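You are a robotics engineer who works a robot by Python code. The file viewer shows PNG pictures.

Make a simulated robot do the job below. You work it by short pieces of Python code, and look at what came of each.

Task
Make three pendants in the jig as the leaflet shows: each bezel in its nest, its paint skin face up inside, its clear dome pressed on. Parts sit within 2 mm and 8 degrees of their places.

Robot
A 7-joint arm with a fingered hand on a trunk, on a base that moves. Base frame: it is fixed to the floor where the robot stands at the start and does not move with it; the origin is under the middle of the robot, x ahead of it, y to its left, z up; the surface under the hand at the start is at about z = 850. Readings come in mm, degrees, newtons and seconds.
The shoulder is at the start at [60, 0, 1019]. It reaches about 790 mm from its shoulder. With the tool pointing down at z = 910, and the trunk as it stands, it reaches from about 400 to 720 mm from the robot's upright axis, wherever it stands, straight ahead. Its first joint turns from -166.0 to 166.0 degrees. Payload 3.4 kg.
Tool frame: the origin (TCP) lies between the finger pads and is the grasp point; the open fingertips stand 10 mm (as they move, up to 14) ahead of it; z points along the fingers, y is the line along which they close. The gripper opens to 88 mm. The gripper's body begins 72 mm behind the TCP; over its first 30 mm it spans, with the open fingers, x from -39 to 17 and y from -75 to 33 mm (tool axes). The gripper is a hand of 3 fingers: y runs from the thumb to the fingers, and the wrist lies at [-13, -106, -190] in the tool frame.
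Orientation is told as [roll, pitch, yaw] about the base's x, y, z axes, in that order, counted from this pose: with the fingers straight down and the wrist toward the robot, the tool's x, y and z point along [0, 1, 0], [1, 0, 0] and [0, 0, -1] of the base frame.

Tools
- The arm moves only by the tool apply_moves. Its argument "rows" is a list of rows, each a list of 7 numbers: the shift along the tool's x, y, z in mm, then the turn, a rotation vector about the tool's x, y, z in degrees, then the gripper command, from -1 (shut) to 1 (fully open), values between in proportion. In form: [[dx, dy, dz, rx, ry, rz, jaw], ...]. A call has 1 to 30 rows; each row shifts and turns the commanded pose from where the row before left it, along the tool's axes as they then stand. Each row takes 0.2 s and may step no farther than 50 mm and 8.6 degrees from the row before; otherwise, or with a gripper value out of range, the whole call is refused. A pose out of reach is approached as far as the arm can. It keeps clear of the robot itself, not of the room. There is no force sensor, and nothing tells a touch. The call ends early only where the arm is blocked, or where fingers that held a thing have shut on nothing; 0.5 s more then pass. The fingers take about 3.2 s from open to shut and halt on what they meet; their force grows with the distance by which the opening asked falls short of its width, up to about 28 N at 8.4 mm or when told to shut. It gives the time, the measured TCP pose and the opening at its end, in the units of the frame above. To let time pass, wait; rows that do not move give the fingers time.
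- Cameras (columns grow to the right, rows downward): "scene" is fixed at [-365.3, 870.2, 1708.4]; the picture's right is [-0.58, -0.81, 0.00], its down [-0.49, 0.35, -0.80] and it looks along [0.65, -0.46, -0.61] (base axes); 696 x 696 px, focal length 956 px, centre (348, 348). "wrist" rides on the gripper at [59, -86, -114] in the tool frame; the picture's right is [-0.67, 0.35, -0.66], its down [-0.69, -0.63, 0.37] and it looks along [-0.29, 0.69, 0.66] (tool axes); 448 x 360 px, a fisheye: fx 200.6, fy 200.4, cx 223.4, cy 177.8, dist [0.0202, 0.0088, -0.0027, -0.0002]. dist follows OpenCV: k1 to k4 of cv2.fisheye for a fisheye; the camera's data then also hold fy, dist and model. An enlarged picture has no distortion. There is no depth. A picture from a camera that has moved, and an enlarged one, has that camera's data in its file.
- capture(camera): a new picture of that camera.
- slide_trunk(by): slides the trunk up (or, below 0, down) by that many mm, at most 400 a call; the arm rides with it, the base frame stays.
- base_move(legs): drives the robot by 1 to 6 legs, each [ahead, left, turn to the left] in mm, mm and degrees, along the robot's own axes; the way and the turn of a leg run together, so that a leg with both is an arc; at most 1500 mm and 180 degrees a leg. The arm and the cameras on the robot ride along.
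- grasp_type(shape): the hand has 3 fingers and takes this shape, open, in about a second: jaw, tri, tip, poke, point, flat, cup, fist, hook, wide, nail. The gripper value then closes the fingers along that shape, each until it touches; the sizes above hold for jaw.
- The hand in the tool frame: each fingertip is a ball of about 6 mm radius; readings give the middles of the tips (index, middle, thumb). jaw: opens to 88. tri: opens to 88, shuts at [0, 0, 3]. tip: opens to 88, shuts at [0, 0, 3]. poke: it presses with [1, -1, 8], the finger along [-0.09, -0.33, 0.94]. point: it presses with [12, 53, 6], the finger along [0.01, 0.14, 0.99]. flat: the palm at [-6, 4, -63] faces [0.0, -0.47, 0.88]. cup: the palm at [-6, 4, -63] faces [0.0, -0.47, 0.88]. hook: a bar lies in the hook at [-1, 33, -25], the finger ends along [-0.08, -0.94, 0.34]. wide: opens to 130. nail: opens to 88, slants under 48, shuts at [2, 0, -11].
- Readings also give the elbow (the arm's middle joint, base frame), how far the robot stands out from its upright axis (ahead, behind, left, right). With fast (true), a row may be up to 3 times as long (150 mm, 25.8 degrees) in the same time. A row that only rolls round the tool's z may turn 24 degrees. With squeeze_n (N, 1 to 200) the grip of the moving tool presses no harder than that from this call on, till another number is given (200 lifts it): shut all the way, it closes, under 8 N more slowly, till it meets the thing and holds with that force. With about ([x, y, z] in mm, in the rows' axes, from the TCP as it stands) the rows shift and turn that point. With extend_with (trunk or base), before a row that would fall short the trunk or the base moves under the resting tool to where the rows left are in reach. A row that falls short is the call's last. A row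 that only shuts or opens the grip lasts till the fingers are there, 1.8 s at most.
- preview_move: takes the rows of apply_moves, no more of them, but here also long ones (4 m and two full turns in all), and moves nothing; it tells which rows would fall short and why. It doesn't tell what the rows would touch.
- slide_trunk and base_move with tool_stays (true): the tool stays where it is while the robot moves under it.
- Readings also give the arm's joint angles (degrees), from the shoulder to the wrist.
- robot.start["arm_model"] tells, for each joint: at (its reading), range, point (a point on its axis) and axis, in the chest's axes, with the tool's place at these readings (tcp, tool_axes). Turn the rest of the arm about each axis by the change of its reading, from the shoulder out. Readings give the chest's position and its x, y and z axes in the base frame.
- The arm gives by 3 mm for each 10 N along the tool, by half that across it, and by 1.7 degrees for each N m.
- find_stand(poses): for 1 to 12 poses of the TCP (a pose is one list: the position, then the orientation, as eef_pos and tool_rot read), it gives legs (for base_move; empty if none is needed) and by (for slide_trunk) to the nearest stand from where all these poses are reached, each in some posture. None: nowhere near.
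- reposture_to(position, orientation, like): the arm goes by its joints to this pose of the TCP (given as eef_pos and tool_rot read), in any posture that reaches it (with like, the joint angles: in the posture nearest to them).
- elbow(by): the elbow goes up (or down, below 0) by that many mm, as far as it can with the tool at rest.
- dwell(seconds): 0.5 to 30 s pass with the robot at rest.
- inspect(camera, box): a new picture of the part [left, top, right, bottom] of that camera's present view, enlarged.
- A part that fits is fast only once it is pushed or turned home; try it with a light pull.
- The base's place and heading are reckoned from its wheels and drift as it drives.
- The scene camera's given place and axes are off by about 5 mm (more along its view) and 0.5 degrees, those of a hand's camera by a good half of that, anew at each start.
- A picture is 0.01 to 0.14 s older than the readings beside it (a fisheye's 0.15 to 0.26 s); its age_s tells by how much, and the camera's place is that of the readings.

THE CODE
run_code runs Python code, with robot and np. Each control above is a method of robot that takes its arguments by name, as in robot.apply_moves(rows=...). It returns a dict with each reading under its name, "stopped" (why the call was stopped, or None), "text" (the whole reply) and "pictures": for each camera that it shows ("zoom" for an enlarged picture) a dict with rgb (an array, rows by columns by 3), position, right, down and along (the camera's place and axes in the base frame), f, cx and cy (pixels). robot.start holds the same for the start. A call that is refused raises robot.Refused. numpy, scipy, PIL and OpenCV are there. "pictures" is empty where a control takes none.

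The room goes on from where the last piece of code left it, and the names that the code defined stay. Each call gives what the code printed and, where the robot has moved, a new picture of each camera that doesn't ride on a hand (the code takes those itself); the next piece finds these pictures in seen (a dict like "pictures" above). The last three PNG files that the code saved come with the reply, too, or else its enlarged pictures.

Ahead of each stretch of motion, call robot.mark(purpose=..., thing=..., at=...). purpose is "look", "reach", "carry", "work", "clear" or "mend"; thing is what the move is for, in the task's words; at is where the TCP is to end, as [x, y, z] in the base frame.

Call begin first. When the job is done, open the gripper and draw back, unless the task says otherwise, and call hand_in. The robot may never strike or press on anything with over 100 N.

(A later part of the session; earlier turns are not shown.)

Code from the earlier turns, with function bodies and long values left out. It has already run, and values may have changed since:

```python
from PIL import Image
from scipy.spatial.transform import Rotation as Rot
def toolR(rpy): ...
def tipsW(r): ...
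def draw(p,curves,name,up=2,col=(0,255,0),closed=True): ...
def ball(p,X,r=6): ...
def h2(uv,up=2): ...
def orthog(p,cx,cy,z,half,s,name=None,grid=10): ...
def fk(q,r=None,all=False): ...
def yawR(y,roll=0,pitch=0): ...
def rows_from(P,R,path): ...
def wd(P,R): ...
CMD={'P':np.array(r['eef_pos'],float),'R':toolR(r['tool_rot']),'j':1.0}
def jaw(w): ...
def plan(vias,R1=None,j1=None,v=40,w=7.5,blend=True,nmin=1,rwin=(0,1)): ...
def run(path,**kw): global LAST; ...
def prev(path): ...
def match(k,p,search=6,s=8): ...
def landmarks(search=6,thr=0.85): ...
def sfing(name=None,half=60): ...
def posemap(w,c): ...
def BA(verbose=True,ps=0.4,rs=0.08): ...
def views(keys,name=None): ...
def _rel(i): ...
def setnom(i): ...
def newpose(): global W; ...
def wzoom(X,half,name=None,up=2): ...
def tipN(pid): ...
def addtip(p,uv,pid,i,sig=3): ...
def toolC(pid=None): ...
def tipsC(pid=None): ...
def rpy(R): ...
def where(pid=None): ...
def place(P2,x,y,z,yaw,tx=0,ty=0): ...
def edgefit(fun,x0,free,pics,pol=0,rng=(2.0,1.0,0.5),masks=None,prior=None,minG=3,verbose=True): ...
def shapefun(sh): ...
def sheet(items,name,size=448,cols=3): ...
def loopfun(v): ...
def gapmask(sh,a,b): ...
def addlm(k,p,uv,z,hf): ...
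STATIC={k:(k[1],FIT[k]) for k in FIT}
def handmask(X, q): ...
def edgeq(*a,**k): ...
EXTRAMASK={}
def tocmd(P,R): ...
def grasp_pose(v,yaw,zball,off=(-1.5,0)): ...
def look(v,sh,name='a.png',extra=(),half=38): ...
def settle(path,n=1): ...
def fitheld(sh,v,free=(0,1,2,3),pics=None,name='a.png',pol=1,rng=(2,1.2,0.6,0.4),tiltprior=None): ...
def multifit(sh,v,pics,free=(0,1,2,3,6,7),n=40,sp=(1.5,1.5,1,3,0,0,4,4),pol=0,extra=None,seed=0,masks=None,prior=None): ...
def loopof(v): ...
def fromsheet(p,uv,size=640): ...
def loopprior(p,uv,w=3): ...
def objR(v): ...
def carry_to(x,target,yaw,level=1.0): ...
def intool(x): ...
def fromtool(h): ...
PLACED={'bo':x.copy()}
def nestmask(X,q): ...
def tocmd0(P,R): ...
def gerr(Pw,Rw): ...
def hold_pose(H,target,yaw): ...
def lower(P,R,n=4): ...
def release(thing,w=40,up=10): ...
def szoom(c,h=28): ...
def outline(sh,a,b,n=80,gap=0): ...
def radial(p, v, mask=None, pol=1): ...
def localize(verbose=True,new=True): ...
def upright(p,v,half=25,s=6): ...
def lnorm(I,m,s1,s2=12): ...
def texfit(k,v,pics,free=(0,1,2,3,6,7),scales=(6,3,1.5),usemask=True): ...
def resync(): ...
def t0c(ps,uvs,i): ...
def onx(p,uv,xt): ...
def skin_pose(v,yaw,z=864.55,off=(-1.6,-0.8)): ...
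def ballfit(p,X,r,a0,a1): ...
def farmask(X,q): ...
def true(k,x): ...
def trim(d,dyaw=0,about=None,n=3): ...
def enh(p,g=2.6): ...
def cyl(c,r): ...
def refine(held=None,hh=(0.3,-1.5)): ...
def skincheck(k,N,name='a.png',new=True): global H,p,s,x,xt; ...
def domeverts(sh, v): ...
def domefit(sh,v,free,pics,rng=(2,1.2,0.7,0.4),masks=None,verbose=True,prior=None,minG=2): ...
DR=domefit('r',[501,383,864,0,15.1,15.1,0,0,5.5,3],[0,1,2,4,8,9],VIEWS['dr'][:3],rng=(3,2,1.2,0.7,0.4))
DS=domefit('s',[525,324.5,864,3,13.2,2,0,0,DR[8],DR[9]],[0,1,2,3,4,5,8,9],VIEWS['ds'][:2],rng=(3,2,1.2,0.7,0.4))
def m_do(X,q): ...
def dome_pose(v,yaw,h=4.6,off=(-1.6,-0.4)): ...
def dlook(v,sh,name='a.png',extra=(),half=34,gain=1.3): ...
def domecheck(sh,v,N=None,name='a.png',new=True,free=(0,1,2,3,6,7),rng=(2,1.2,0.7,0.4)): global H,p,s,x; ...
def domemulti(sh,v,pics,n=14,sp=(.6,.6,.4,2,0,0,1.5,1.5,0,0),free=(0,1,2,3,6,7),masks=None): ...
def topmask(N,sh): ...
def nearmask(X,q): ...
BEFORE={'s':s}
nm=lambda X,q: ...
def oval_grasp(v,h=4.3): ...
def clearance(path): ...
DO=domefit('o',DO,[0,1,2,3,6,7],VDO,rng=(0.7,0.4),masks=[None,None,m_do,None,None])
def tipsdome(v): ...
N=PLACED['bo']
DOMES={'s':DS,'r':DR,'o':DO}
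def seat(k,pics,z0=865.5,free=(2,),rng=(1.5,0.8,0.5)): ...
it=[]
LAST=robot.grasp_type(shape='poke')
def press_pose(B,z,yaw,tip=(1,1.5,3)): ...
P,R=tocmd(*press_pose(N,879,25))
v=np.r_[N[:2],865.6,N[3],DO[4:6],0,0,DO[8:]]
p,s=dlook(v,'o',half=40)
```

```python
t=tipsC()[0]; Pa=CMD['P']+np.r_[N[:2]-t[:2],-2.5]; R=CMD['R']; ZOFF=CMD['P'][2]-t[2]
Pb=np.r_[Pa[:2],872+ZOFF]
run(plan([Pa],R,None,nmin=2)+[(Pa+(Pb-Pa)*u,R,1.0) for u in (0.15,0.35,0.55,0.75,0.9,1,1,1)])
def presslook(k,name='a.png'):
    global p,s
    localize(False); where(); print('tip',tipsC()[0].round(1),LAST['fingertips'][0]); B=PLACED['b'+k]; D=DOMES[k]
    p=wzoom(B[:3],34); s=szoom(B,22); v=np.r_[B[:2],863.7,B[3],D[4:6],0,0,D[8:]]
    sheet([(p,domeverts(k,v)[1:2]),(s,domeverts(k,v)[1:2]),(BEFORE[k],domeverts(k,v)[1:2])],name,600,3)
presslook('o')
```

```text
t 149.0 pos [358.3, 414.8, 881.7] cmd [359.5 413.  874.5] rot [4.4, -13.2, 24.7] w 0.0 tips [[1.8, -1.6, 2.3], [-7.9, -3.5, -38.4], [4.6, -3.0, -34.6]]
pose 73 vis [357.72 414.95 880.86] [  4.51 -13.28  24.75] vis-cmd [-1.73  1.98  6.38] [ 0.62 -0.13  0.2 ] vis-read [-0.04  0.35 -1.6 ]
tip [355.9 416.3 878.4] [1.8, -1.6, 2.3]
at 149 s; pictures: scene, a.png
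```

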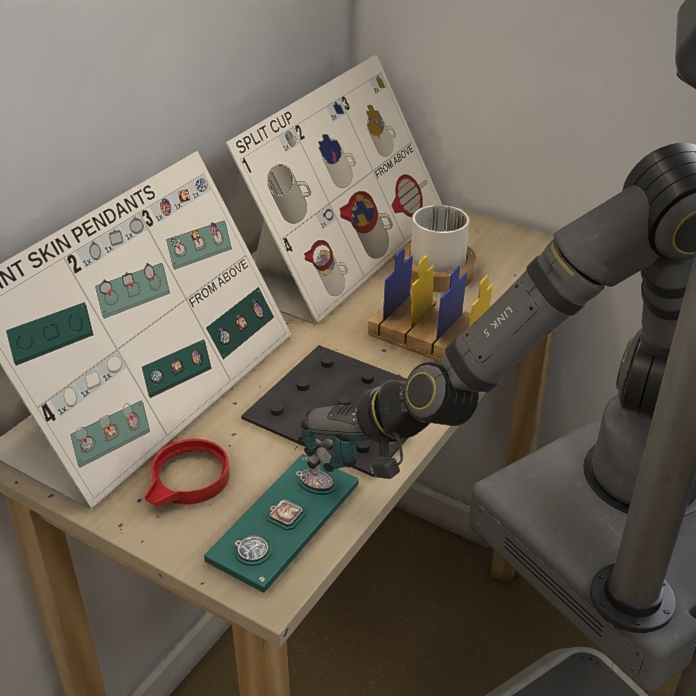

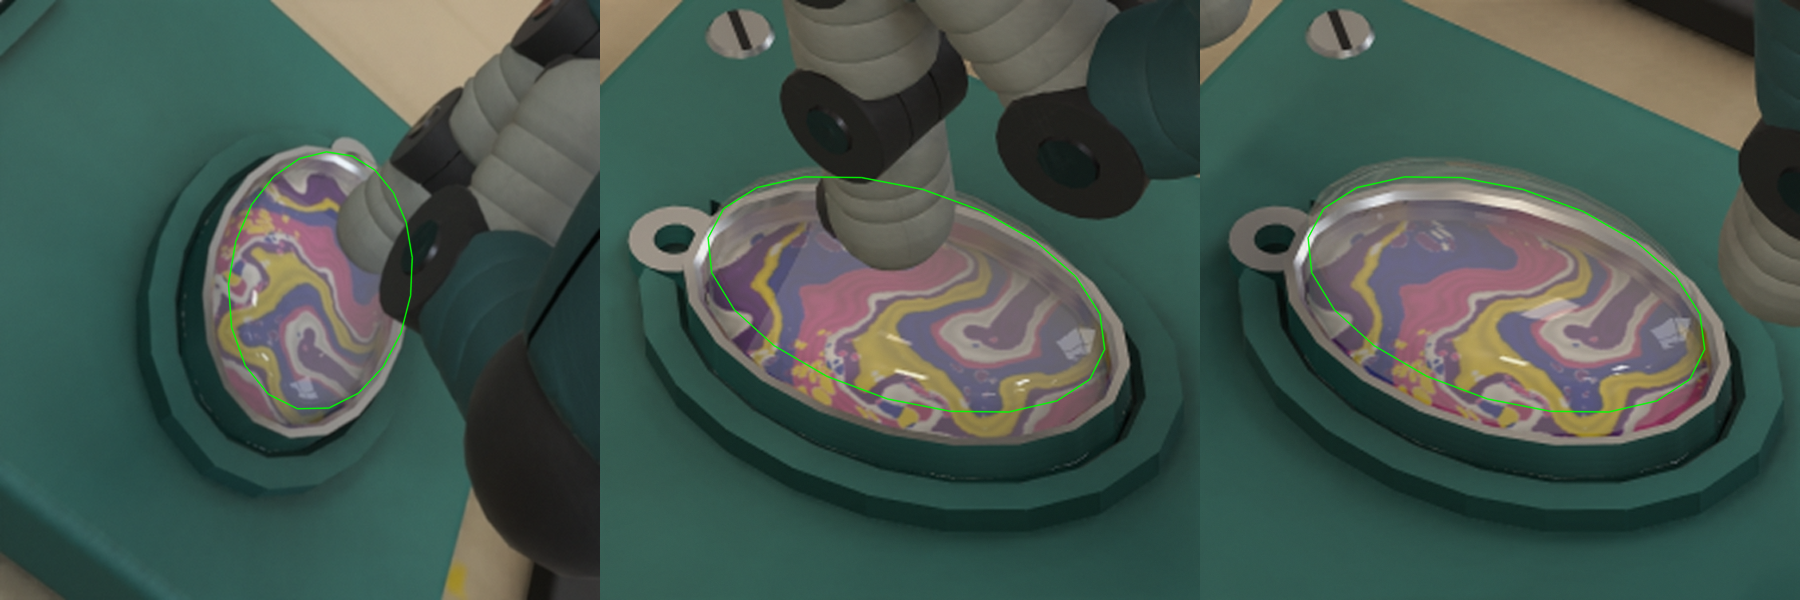

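```python
B=PLACED['bs']; OFF=np.array([-1.5,1.8,-1.1])
P,R=tocmd0(*press_pose(B,878.5,31,tip=(2.2,-1.8,1.8)))
robot.mark(purpose='work',thing='square clear dome',at=(P-[0,0,6]).round(1).tolist())
run(settle(plan([np.r_[CMD['P'][:2],894],P+[0,0,7],P],R,None,v=18,rwin=(0.3,1)),3))
localize(); print(tipsC()[0].round(1),LAST['fingertips'][0])
def seatlook(k,name):
    B=PLACED['b'+k]; s=szoom(B,22); PLACED['b'+k]=B=edgefit(shapefun(k),B,[0,1]+([3] if k!='r' else []),[s],pol=1,rng=(0.8,0.4),masks=[lambda X,q: nearmask(X,q)&handmask(X,q)]); STATIC['b'+k]=(k,B)
    y=seat(k,[s],863.9,rng=(0.8,0.5)); p=wzoom(B[:3],34)
    sheet([(q,[]) for q in (p,s,BEFORE[k]) if q is not None],name,600,3)
seatlook('o','a.png')
```

```text
t 151.3 pos [332.2, 474.0, 887.8] cmd [331.9 473.2 887.2] rot [4.1, -12.9, 30.1] w 0.0 tips [[1.3, -0.4, 2.1], [-7.9, -3.5, -38.4], [4.6, -3.0, -34.6]]
{'Lred6': 0.7, 'Lblue6': 0.6, 'ns': 0.6, 'nr': 0.4, 'Smat2': 0.7, 'Sjig2': 0.3, 'bs': 2.2, 'br': 1.1}
pose 74 vis [330.43 475.21 886.55] [  4.09 -12.78  30.35] vis-cmd [-1.49  2.06 -0.66] [-0.19  0.14  0.07] vis-read [-1.56  0.36 -1.41]
[329.7 476.5 884.5] [1.3, -0.4, 2.1]
Traceback (most recent call last):
  File "code106", line 11, in <module>
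    seatlook('o','a.png')
    ~~~~~~~~^^^^^^^^^^^^^
  File "code106", line 8, in seatlook
    B=PLACED['b'+k]; s=szoom(B,22); PLACED['b'+k]=B=edgefit(shapefun(k),B,[0,1]+([3] if k!='r' else []),[s],pol=1,rng=(0.8,0.4),masks=[lambda X,q: nearmask(X,q)&handmask(X,q)]); STATIC['b'+k]=(k,B)
                                                    ~~~~~~~^^^^^^^^^^^^^^^^^^^^^^^^^^^^^^^^^^^^^^^^^^^^^^^^^^^^^^^^^^^^^^^^^^^^^^^^^^^^^^^^^^^^^^^^^^^^^^^^^^^^^^^^^^^^^^^^^^^^^
  File "code23", line 37, in edgefit
    so=least_squares(res,x[free],loss='cauchy',f_scale=max(0.1,rg/5)); x[free]=so.x
  File "code23", line 36, in res
    return np.concatenate(r)
           ~~~~~~~~~~~~~~^^^
ValueError: need at least one array to concatenate
at 151 s; pictures: scene, 1908_zoom.png, 1909_zoom.png, 1910_zoom.png
```

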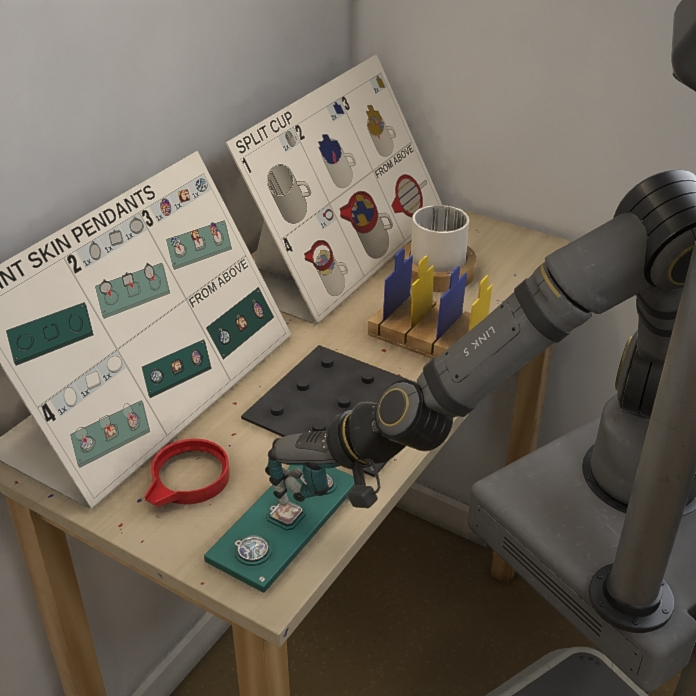

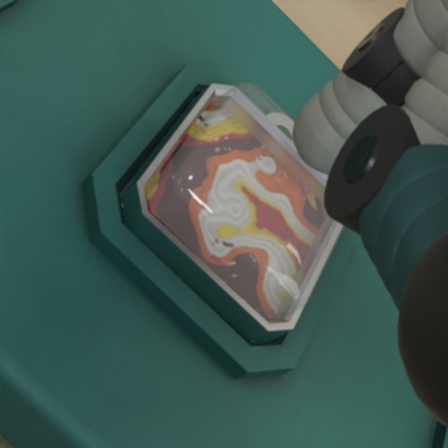

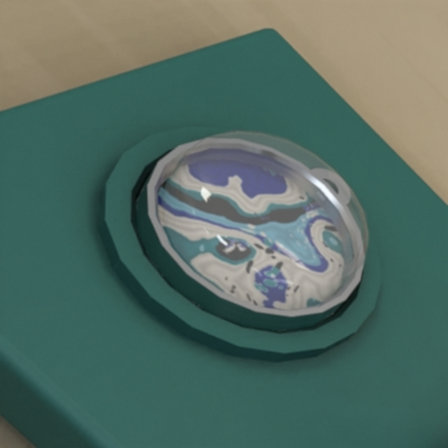

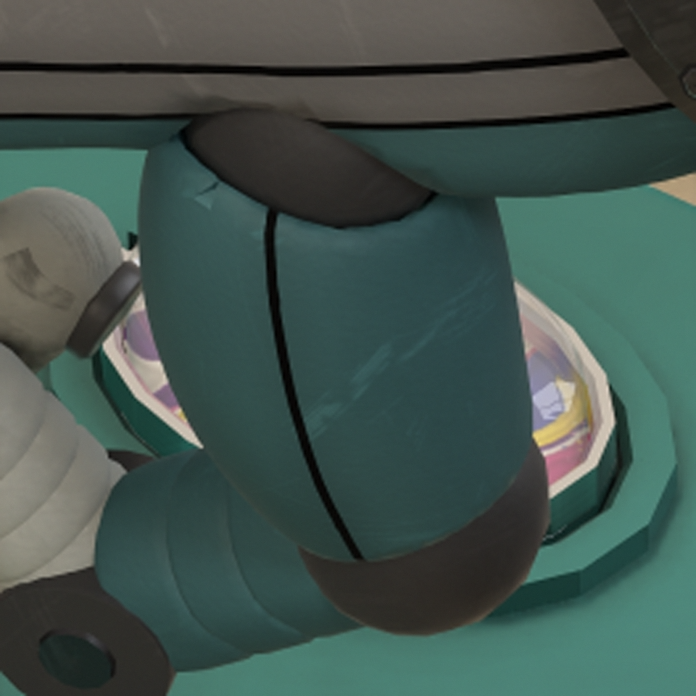

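```python
def press(B,zc=871.5):
    t=tipsC()[0]; Pa=CMD['P']+np.r_[B[:2]-t[:2],-1.0]; R=CMD['R']; Pb=np.r_[Pa[:2],zc+CMD['P'][2]-t[2]]
    run([(Pa+(Pb-Pa)*u,R,1.0) for u in (0,0.15,0.35,0.55,0.75,0.9,1,1,1)])
press(B,871.0); presslook('s')
```

```text
t 153.7 pos [329.1, 475.1, 881.9] cmd [330.2 472.9 873.7] rot [4.8, -13.6, 30.0] w 0.0 tips [[1.3, -0.4, 2.1], [-7.9, -3.5, -38.4], [4.6, -3.0, -34.6]]
pose 75 vis [329.28 475.21 880.98] [  4.71 -13.55  30.02] vis-cmd [-0.95  2.29  7.28] [ 0.72 -0.22 -0.12] vis-read [-0.19  0.08 -0.86]
tip [328.6 476.5 879. ] [1.3, -0.4, 2.1]
at 154 s; pictures: scene, a.png
```

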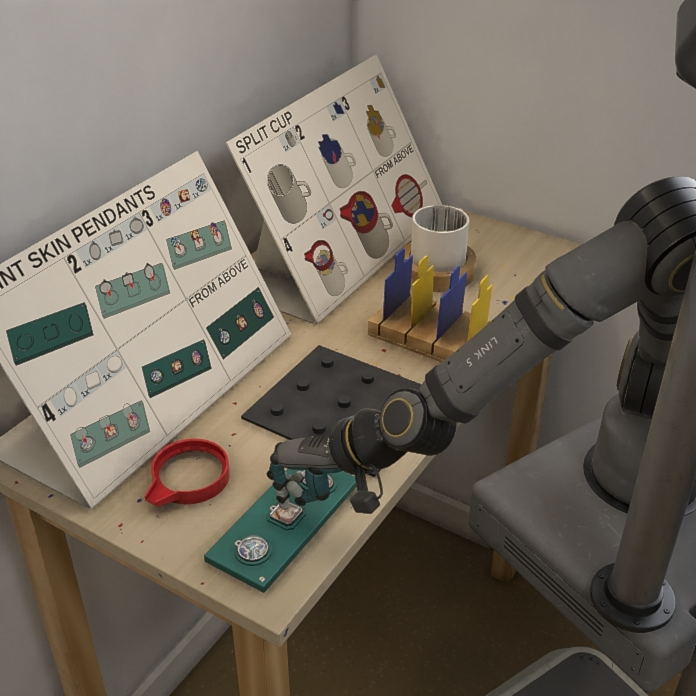

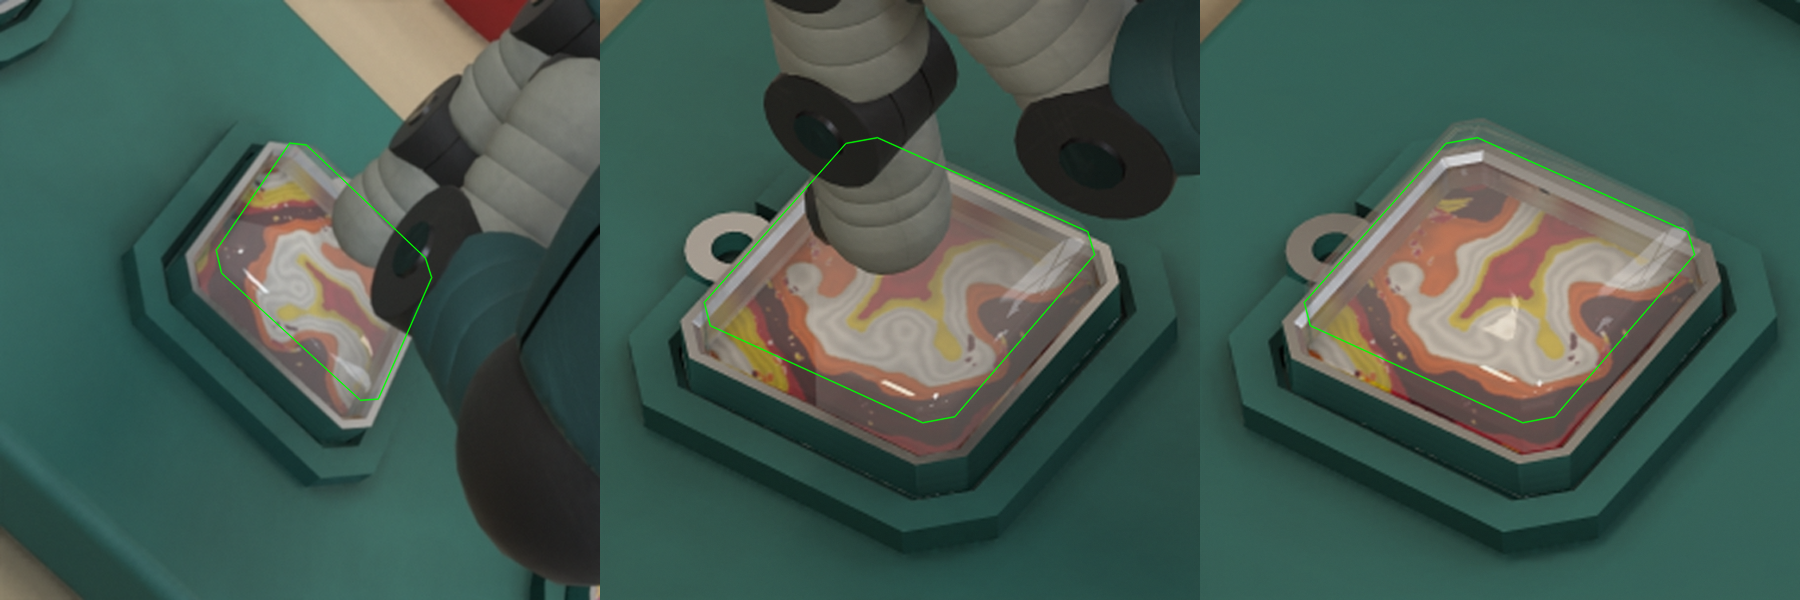

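```python
B=PLACED['br']; OFF=np.array([-1.5,2.1,-0.7])
P,R=tocmd0(*press_pose(B,878.5,40,tip=(1.3,-0.2,2.1)))
robot.mark(purpose='work',thing='round clear dome',at=(P-[0,0,6]).round(1).tolist())
run(settle(plan([np.r_[CMD['P'][:2],894],P+[0,0,7],P],R,None,v=18,rwin=(0.3,1)),3))
localize(); print(tipsC()[0].round(1),LAST['fingertips'][0])
press(B,871.0); presslook('r')
```

```text
t 156.1 pos [303.4, 534.6, 886.8] cmd [304.8 532.9 886.8] rot [4.0, -12.8, 39.4] w 0.0 tips [[2.3, -2.8, 2.1], [-7.9, -3.5, -38.4], [4.6, -3.0, -34.6]]
{'Lred2': 0.6, 'Lred3': 0.8, 'Lblue2': 0.9, 'Lred6': 0.8, 'Lblue6': 0.5, 'no': 1.3, 'nr': 0.3, 'Sjig1': 0.4, 'Sjig2': 0.4, 'bo': 1.2, 'br': 2.1}
pose 76 vis [302.67 535.21 886.39] [  4.07 -12.88  39.46] vis-cmd [-2.1   2.27 -0.41] [-0.17  0.03  0.17] vis-read [-1.59  0.55 -0.13]
[299.3 535.6 883.9] [2.3, -2.8, 2.1]
t 158.1 pos [307.6, 533.7, 880.8] cmd [308.  533.6 873.9] rot [4.4, -13.4, 39.2] w 0.0 tips [[1.7, -0.8, 2.0], [-7.9, -3.5, -38.4], [4.6, -3.0, -34.6]]
pose 77 vis [305.75 535.55 880.16] [  4.53 -13.55  39.33] vis-cmd [-2.22  1.93  6.25] [ 0.6  -0.2   0.14] vis-read [-0.99  1.32 -1.02]
tip [304.3 536.8 878.2] [1.7, -0.8, 2.0]
at 158 s; pictures: scene, a.png
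```

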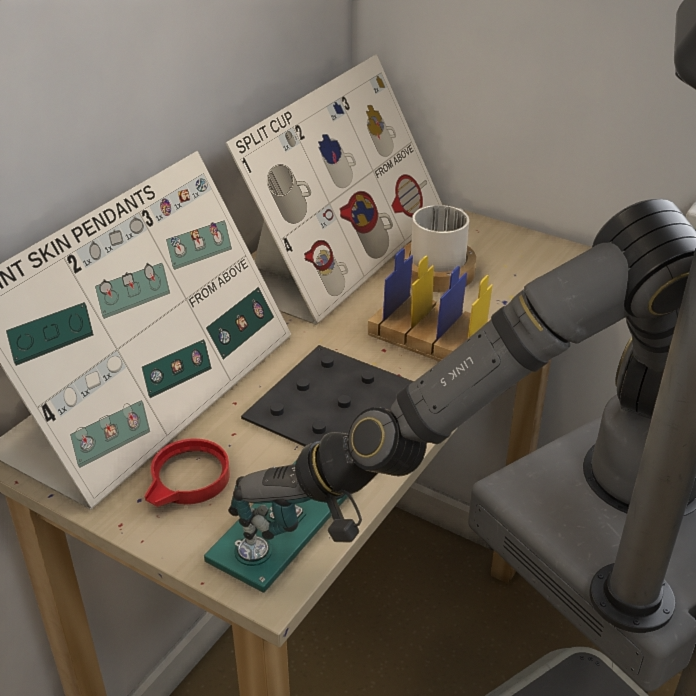

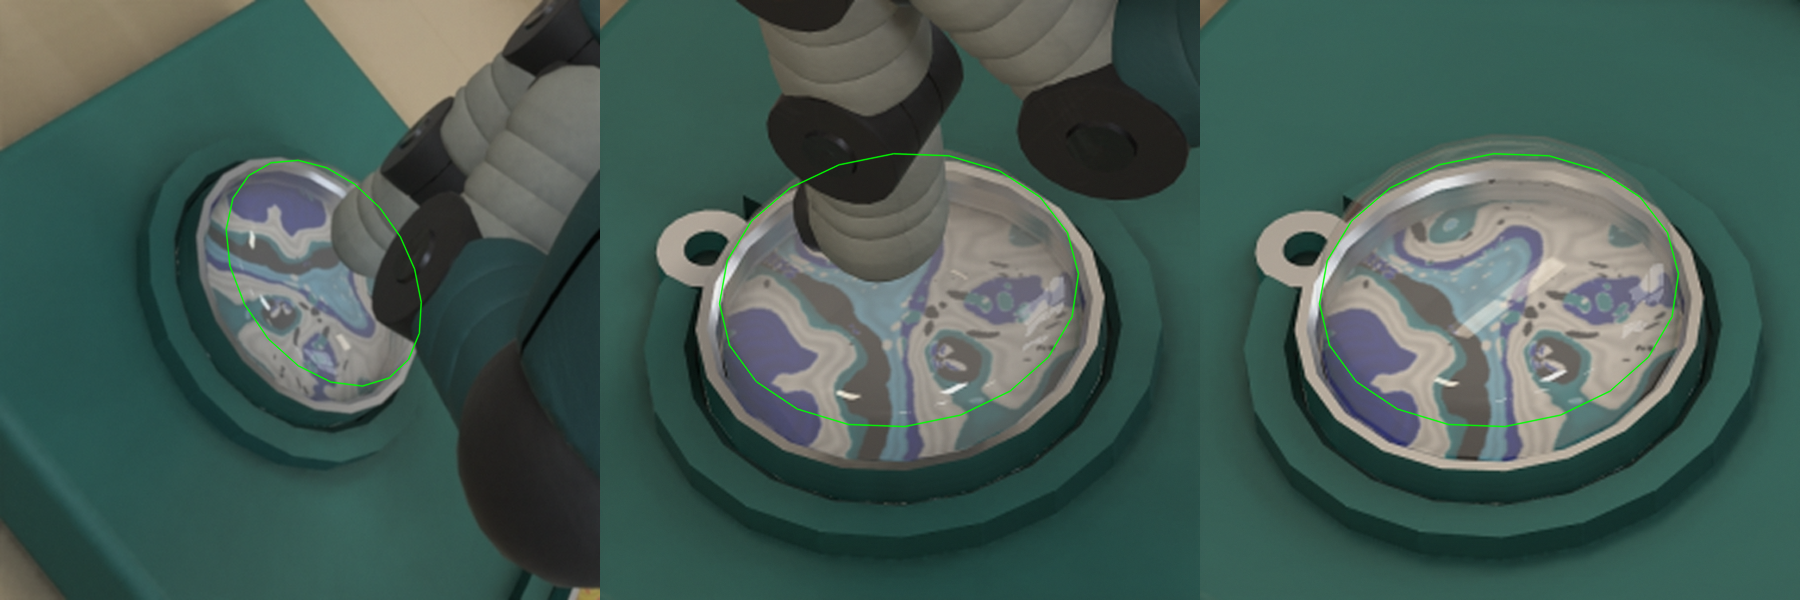

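```python
G=skin_pose(B,113,z=897,off=(-1.8,-0.3)); OFF=np.array([-1.2,2.8,-0.5]); P,R=tocmd0(*G)
robot.mark(purpose='reach',thing='round clear dome',at=(P-[0,0,25]).round(1).tolist())
path=[(CMD['P']+[0,0,h],CMD['R'],1.0) for h in (4,11)]; keep=dict(CMD); CMD['P']=path[-1][0]
path+=settle(plan([P],R,None,v=18,w=8.4),3); CMD.update(keep); prev(path[::2]); run(path)
localize()
def seatlook(k):
    B=PLACED['b'+k]; s=szoom(B,22); PLACED['b'+k]=B=edgefit(shapefun(k),B,[0,1]+([3] if k!='r' else []),[s],pol=1,rng=(0.8,0.4),masks=[nearmask]); STATIC['b'+k]=(k,B)
    D=DOMES[k]; v=np.r_[B[:2],863.7,B[3],D[4:6],0,0,D[8:]]
    return s,v
it=[]; AFTER={}
for k in 'osr':
    if k=='r': s=szoom(PLACED['br'],22)
    else: s,v=seatlook(k)
    AFTER[k]=s; it.append((s,[]))
sheet(it+[(BEFORE[k],[]) for k in 'osr'],'a.png',600,3)
```

```text
every row is in reach
fingertips at the last pose, as now bent (base frame): [[300.0, 532.0, 900.0], [312.0, 534.0, 940.0], [300.0, 529.0, 936.0]]
t 162.2 pos [303.5, 535.4, 901.2] cmd [302.1 533.1 900.6] rot [1.5, -0.9, 112.9] w 0.0 tips [[2.2, 0.2, 2.3], [-7.9, -3.5, -38.4], [4.6, -3.0, -34.6]]
{'ns': 0.6, 'nr': 0.4, 'Sjig2': 0.6, 'bs': 4.5, 'br': 4.5}
pose 78 vis [301.24 535.53 900.06] [  1.63  -0.9  112.95] vis-cmd [-0.82  2.46 -0.49] [-0.21 -0.06  0.22] vis-read [-1.45 -0.37 -1.08]
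[354.04 416.14 866.6   24.24  21.96  14.51   0.24   0.25] med 0.043 n [51]
[327.64 476.35 866.6   24.01  15.11   3.25   0.22   0.36] med 0.026 n [52]
at 162 s; pictures: scene, a.png
```

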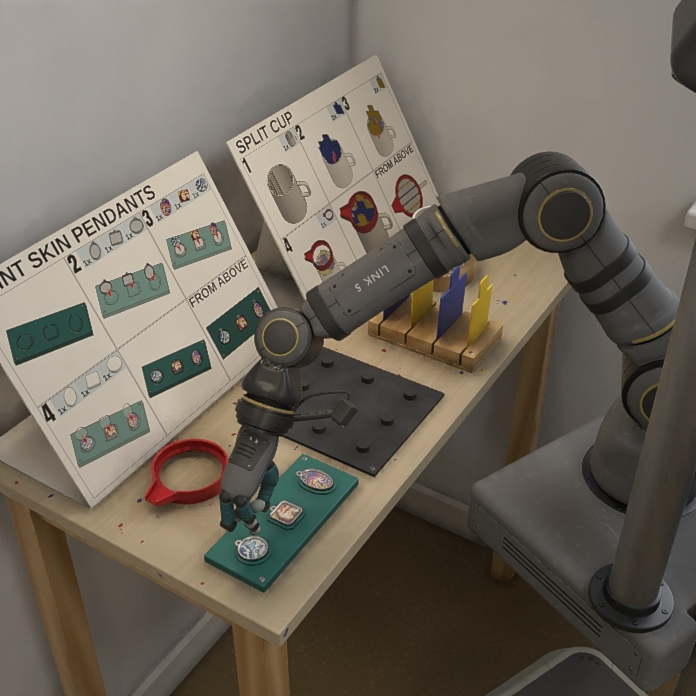

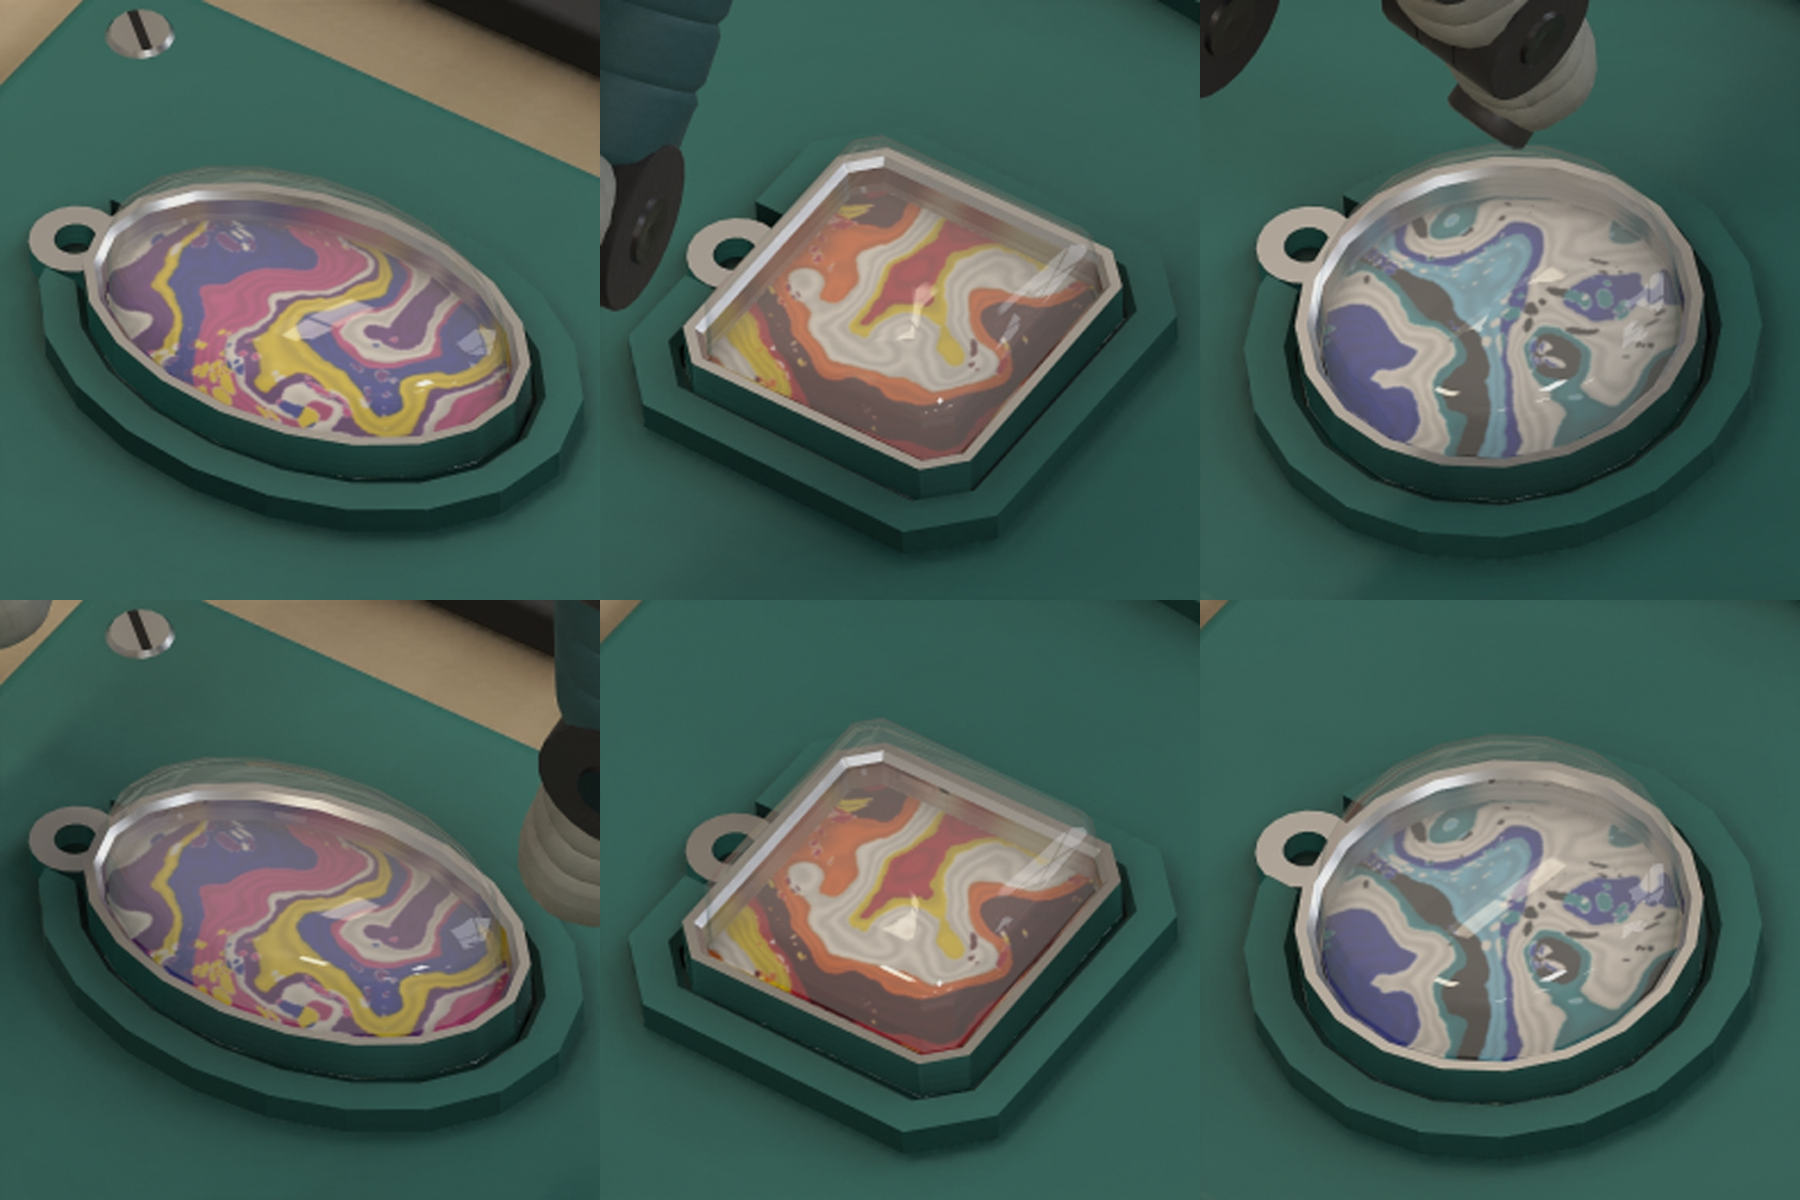

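```python
sc=robot.capture(camera='scene')['pictures']['scene']
Image.fromarray(sc['rgb']).save('sc.png')
items=[]
for k in 'osr':
    s=szoom(PLACED['b'+k],22); items.append((s,[]))
for k in 'osr':
    p=wzoom(PLACED['b'+k][:3],34)
    if p is not None: items.append((p,[]))
sheet(items,'a.png',600,3)
print(PLACED, DOMES)
```

```text
{'bo': array([354.04408931, 416.1389263 , 866.6       ,  24.24241142,
        21.96438712,  14.51036974,   0.24040938,   0.25428534]), 'bs': array([327.6402813 , 476.34717122, 866.6       ,  24.00647125,
        15.1103407 ,   3.24798933,   0.22423509,   0.36423933]), 'br': array([302.54201071, 536.31544715, 866.6       ,  25.5       ,
        16.94678497,  17.        ,   0.0877954 ,   0.08210107])} {'s': array([523.01121821, 324.98187615, 864.23243842,   4.6       ,
        12.99767137,   1.98765732,   0.        ,   0.        ,
         5.97320127,   2.22937855]), 'r': array([501.5702675 , 383.09810833, 864.20233403,   7.        ,
        14.82      ,  14.82      ,   0.        ,   0.        ,
         5.95630064,   2.54810612]), 'o': array([553.50654151, 276.94128151, 863.55323545, -15.14400478,
        19.85      ,  12.4       , -41.42056782,  15.49132592,
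         5.4650506 ,   3.49516084])}
at 162 s; pictures: sc.png, a.png
```

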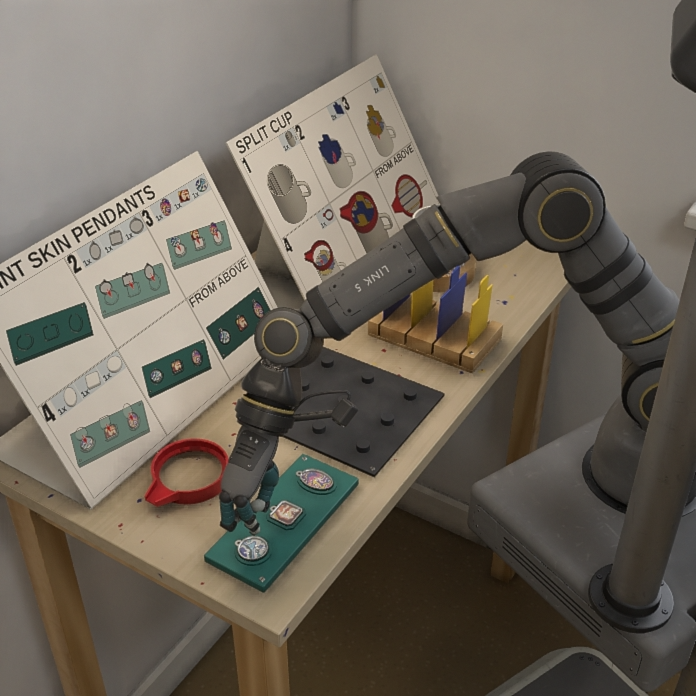

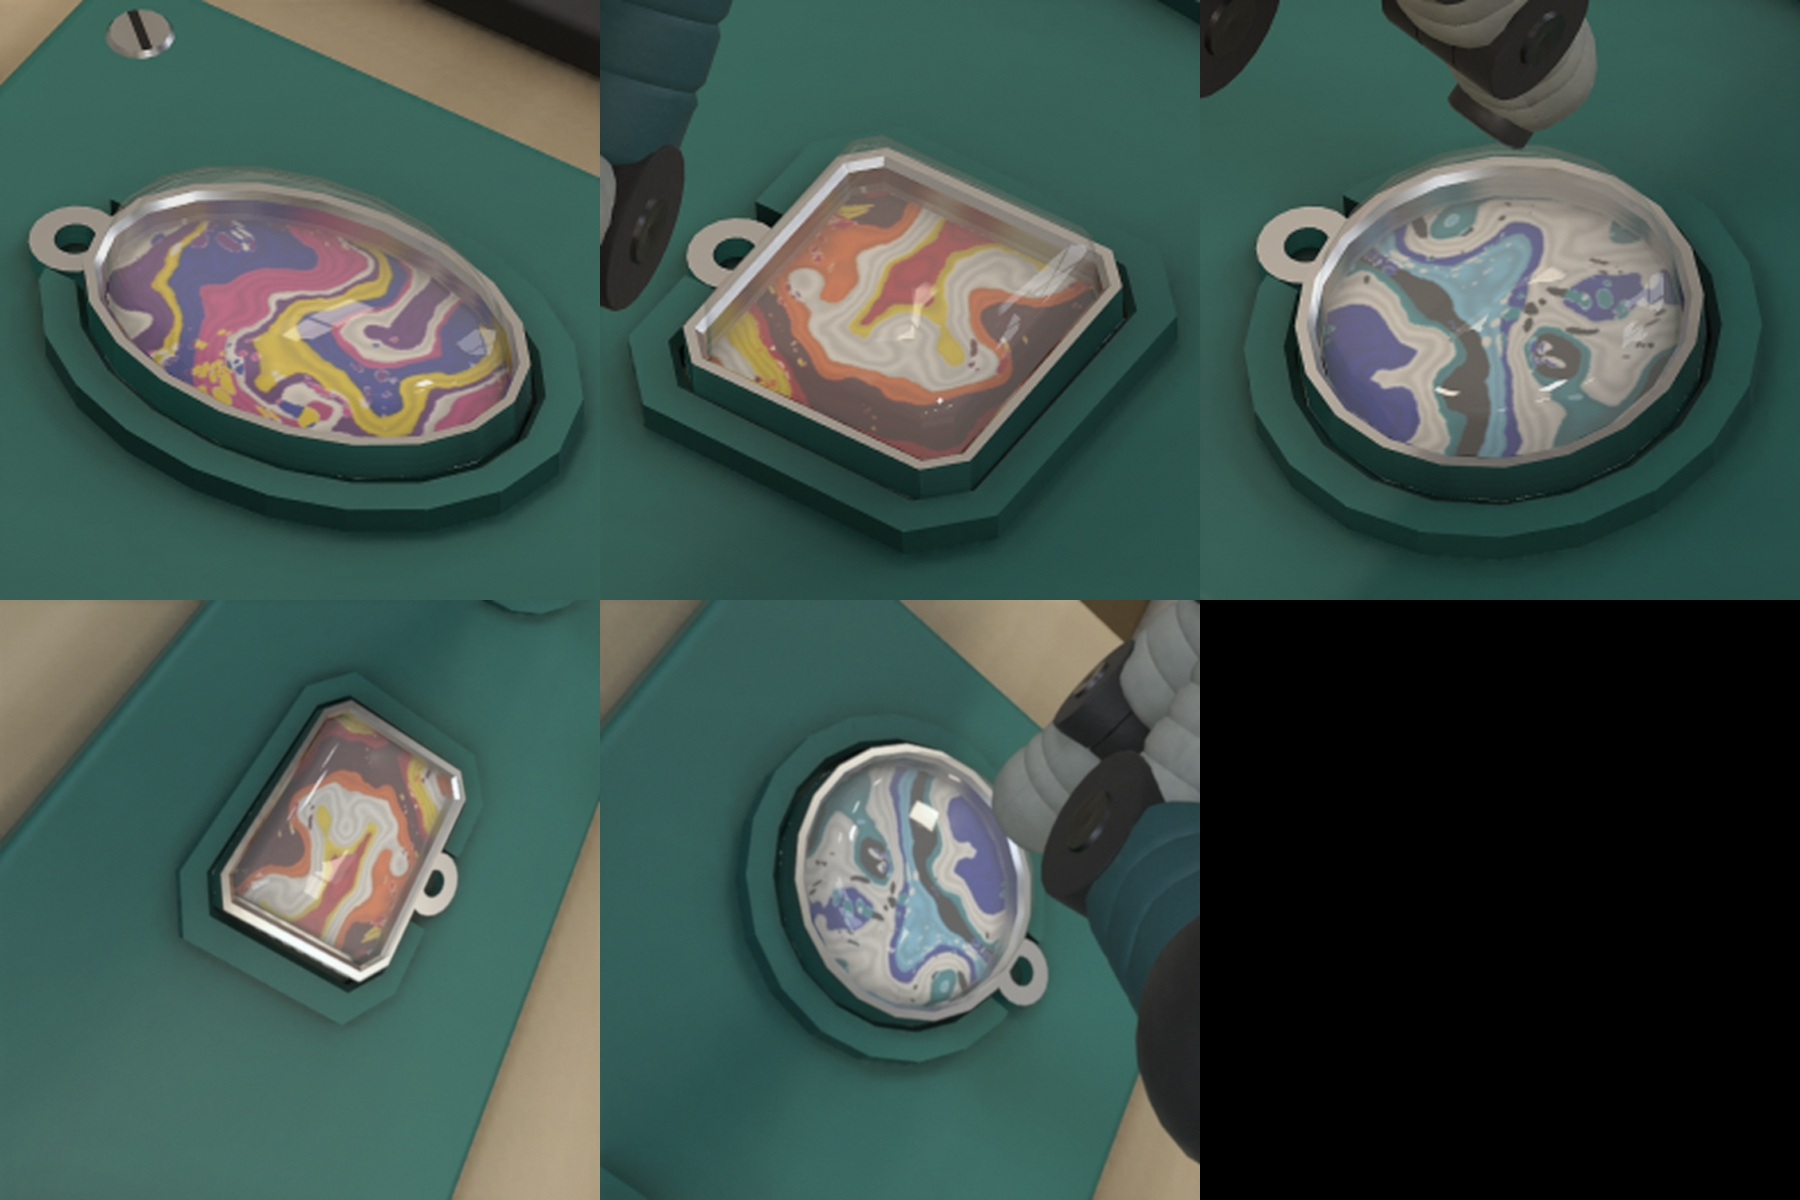

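```python
B=PLACED['br']
Pw,Rw=skin_pose(B,114,z=872.3)
robot.mark(purpose='reach',thing='round clear dome',at=Pw.round(1).tolist())
LAST=robot.grasp_type(shape='jaw'); CMD['j']=1.0
Pc,Rc=tocmd0(Pw,Rw)
run(settle(plan([Pc+[0,0,7]],Rc,jaw(38),nmin=8),3),squeeze_n=4)
localize(); gerr(Pw,Rw); print(tipsC().round(1))
p=wzoom(B[:3],34); s=szoom(B,28)
sheet([(p,[]),(s,[])],'a.png',700,2)
```

```text
t 165.5 pos [302.5, 534.3, 884.5] cmd [302.1 533.6 882.9] rot [1.8, -1.2, 113.9] w 37.8 tips [[6.0, 24.9, 3.0], [-8.9, 25.4, 3.2], [-0.5, -24.8, 3.5]]
{'ns': 0.5, 'Sjig2': 0.3, 'bs': 0.6}
pose 79 vis [301.1  534.19 882.88] [  1.83  -1.18 113.83] vis-cmd [-0.95  0.6   0.02] [-0.03  0.23  0.1 ] vis-read [-0.69 -0.32 -1.76]
err in tool [-0.9   1.95  7.54] [ 0.18 -0.23 -0.15]
[[285.4 554.5 880.6]
 [298.9 561.  879.9]
 [311.4 511.7 878.9]]
at 166 s; pictures: scene, a.png
```

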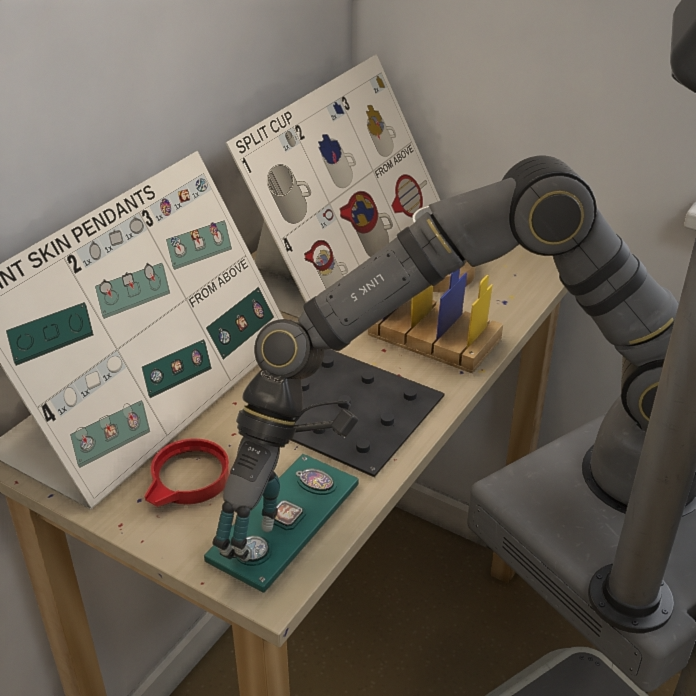

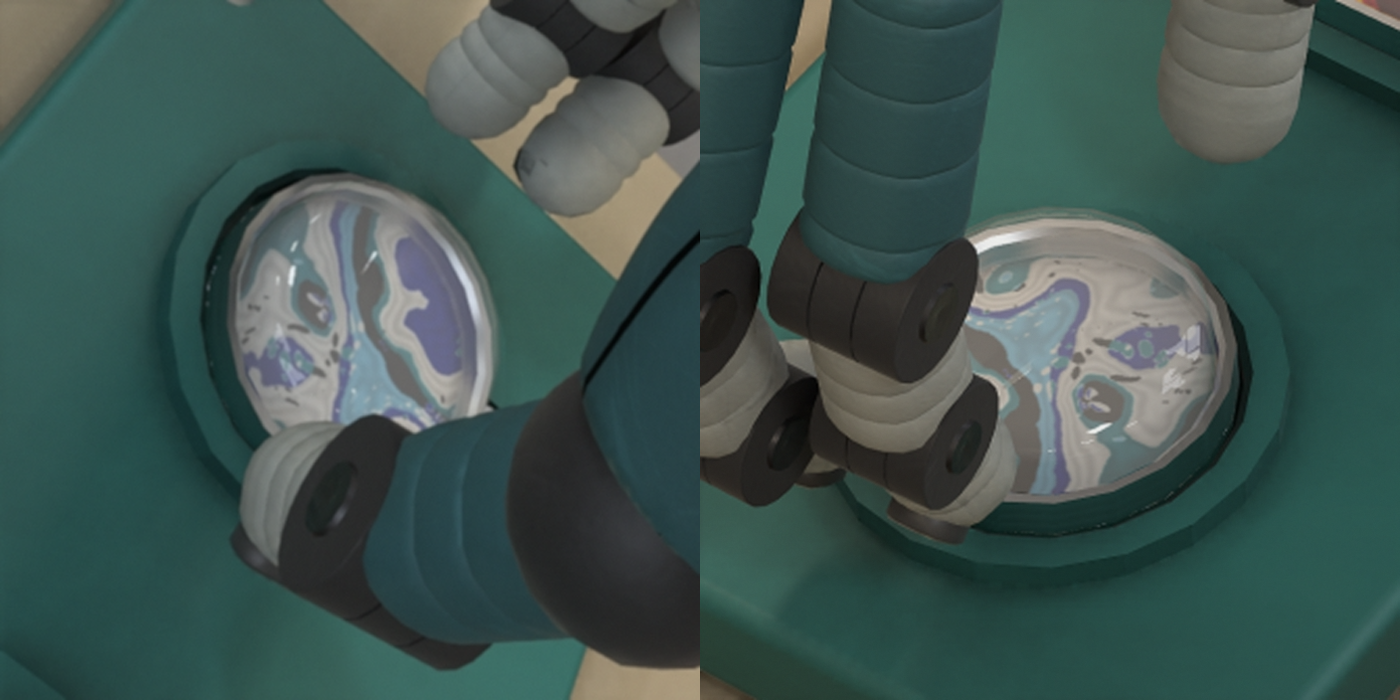

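```python
def dome_pose(B,yaw,z=872.1,off=(-1.4,-0.3)):
    R=yawR(yaw)@Rot.from_rotvec([-0.5,1.3,0],degrees=True).as_matrix()
    return np.array([B[0],B[1],z])-R@np.array([off[0],off[1],3.2]),R
Pw,Rw=dome_pose(B,114)
Pc,Rc=tocmd(Pw,Rw)
run(lower(Pc,Rc,3)+[(Pc,Rc,CMD['j'])])
localize(); gerr(Pw,Rw); print(tipsC().round(1))
p=wzoom(B[:3],34); s=szoom(B,28)
sheet([(p,[]),(s,[])],'a.png',700,2)
```

```text
t 166.8 pos [301.6, 534.8, 876.7] cmd [302.2 535.4 875.3] rot [1.4, -0.4, 113.7] w 37.9 tips [[6.0, 24.9, 3.0], [-8.9, 25.4, 3.2], [0.5, -26.8, 2.7]]
{'ns': 0.5, 'Sjig2': 0.4, 'bs': 0.4}
pose 80 vis [300.58 535.97 875.17] [  1.31  -0.37 113.86] vis-cmd [-1.59  0.55 -0.14] [-0.15  0.19 -0.04] vis-read [-0.93  0.49 -1.12]
err in tool [-0.61 -0.21 -0.18] [-0.13 -0.01 -0.14]
[[284.9 556.3 872.5]
 [298.4 562.8 871.9]
 [310.9 511.3 872.3]]
at 167 s; pictures: scene, a.png
```

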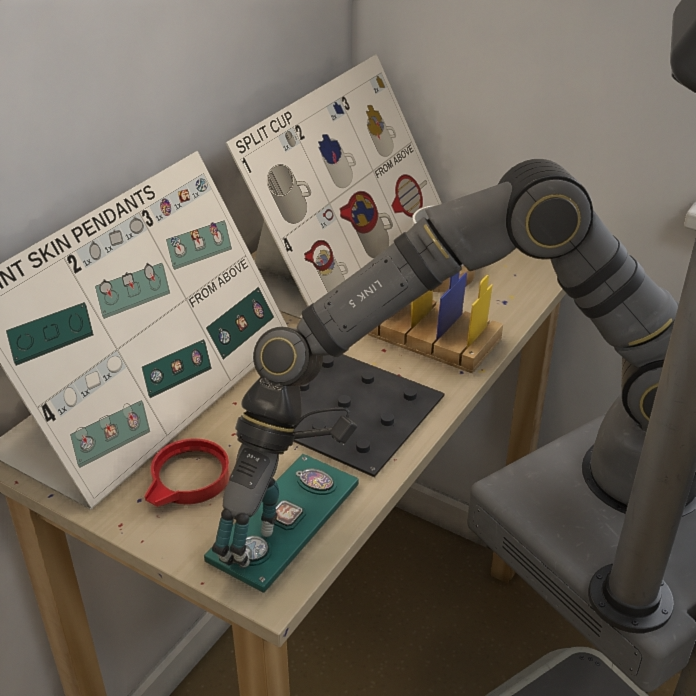

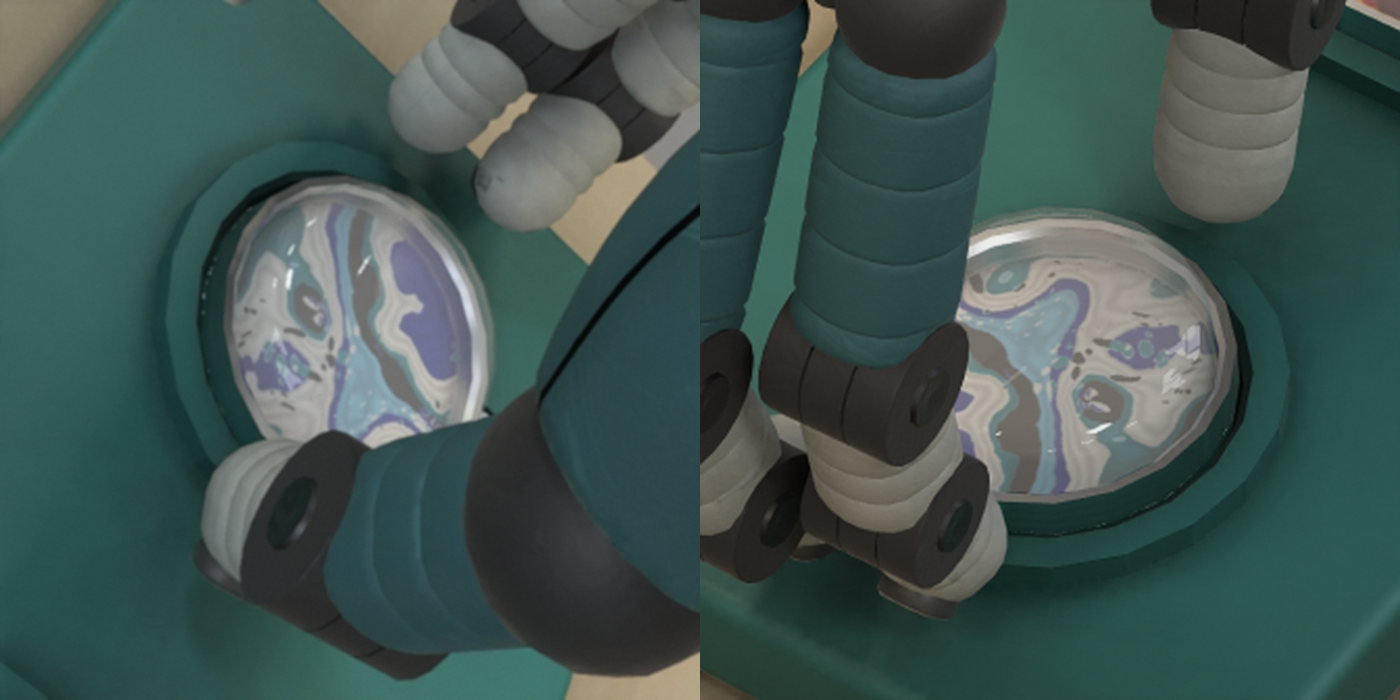

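```python
run([(CMD['P'],CMD['R'],-1.0)]*3,squeeze_n=4)
localize(); gerr(Pw,Rw); print(tipsC().round(1), np.linalg.norm(tipsC()[:,:2]-B[:2],axis=1).round(1))
p0=wzoom(B[:3],34); s0=szoom(B,28)
sheet([(p0,[]),(s0,[])],'a.png',700,2)
```

```text
t 168.2 pos [301.5, 534.7, 877.2] cmd [302.2 535.4 875.3] rot [1.4, -0.4, 113.7] w 23.0 tips [[4.8, 16.4, 2.9], [-10.2, 16.5, 3.7], [0.1, -17.4, 2.6]]
{'ns': 0.6, 'Sjig2': 0.4, 'bs': 0.6}
pose 81 vis [300.64 535.68 875.43] [  1.38  -0.33 113.86] vis-cmd [-1.53  0.26  0.12] [-0.22  0.23 -0.04] vis-read [-0.4   0.59 -1.75]
err in tool [-0.67  0.08  0.08] [-0.17 -0.08 -0.14]
[[289.6 548.7 872.7]
 [303.2 554.9 871.6]
 [307.5 519.7 872.7]] [18.  18.6 17.3]
at 168 s; pictures: scene, a.png
```

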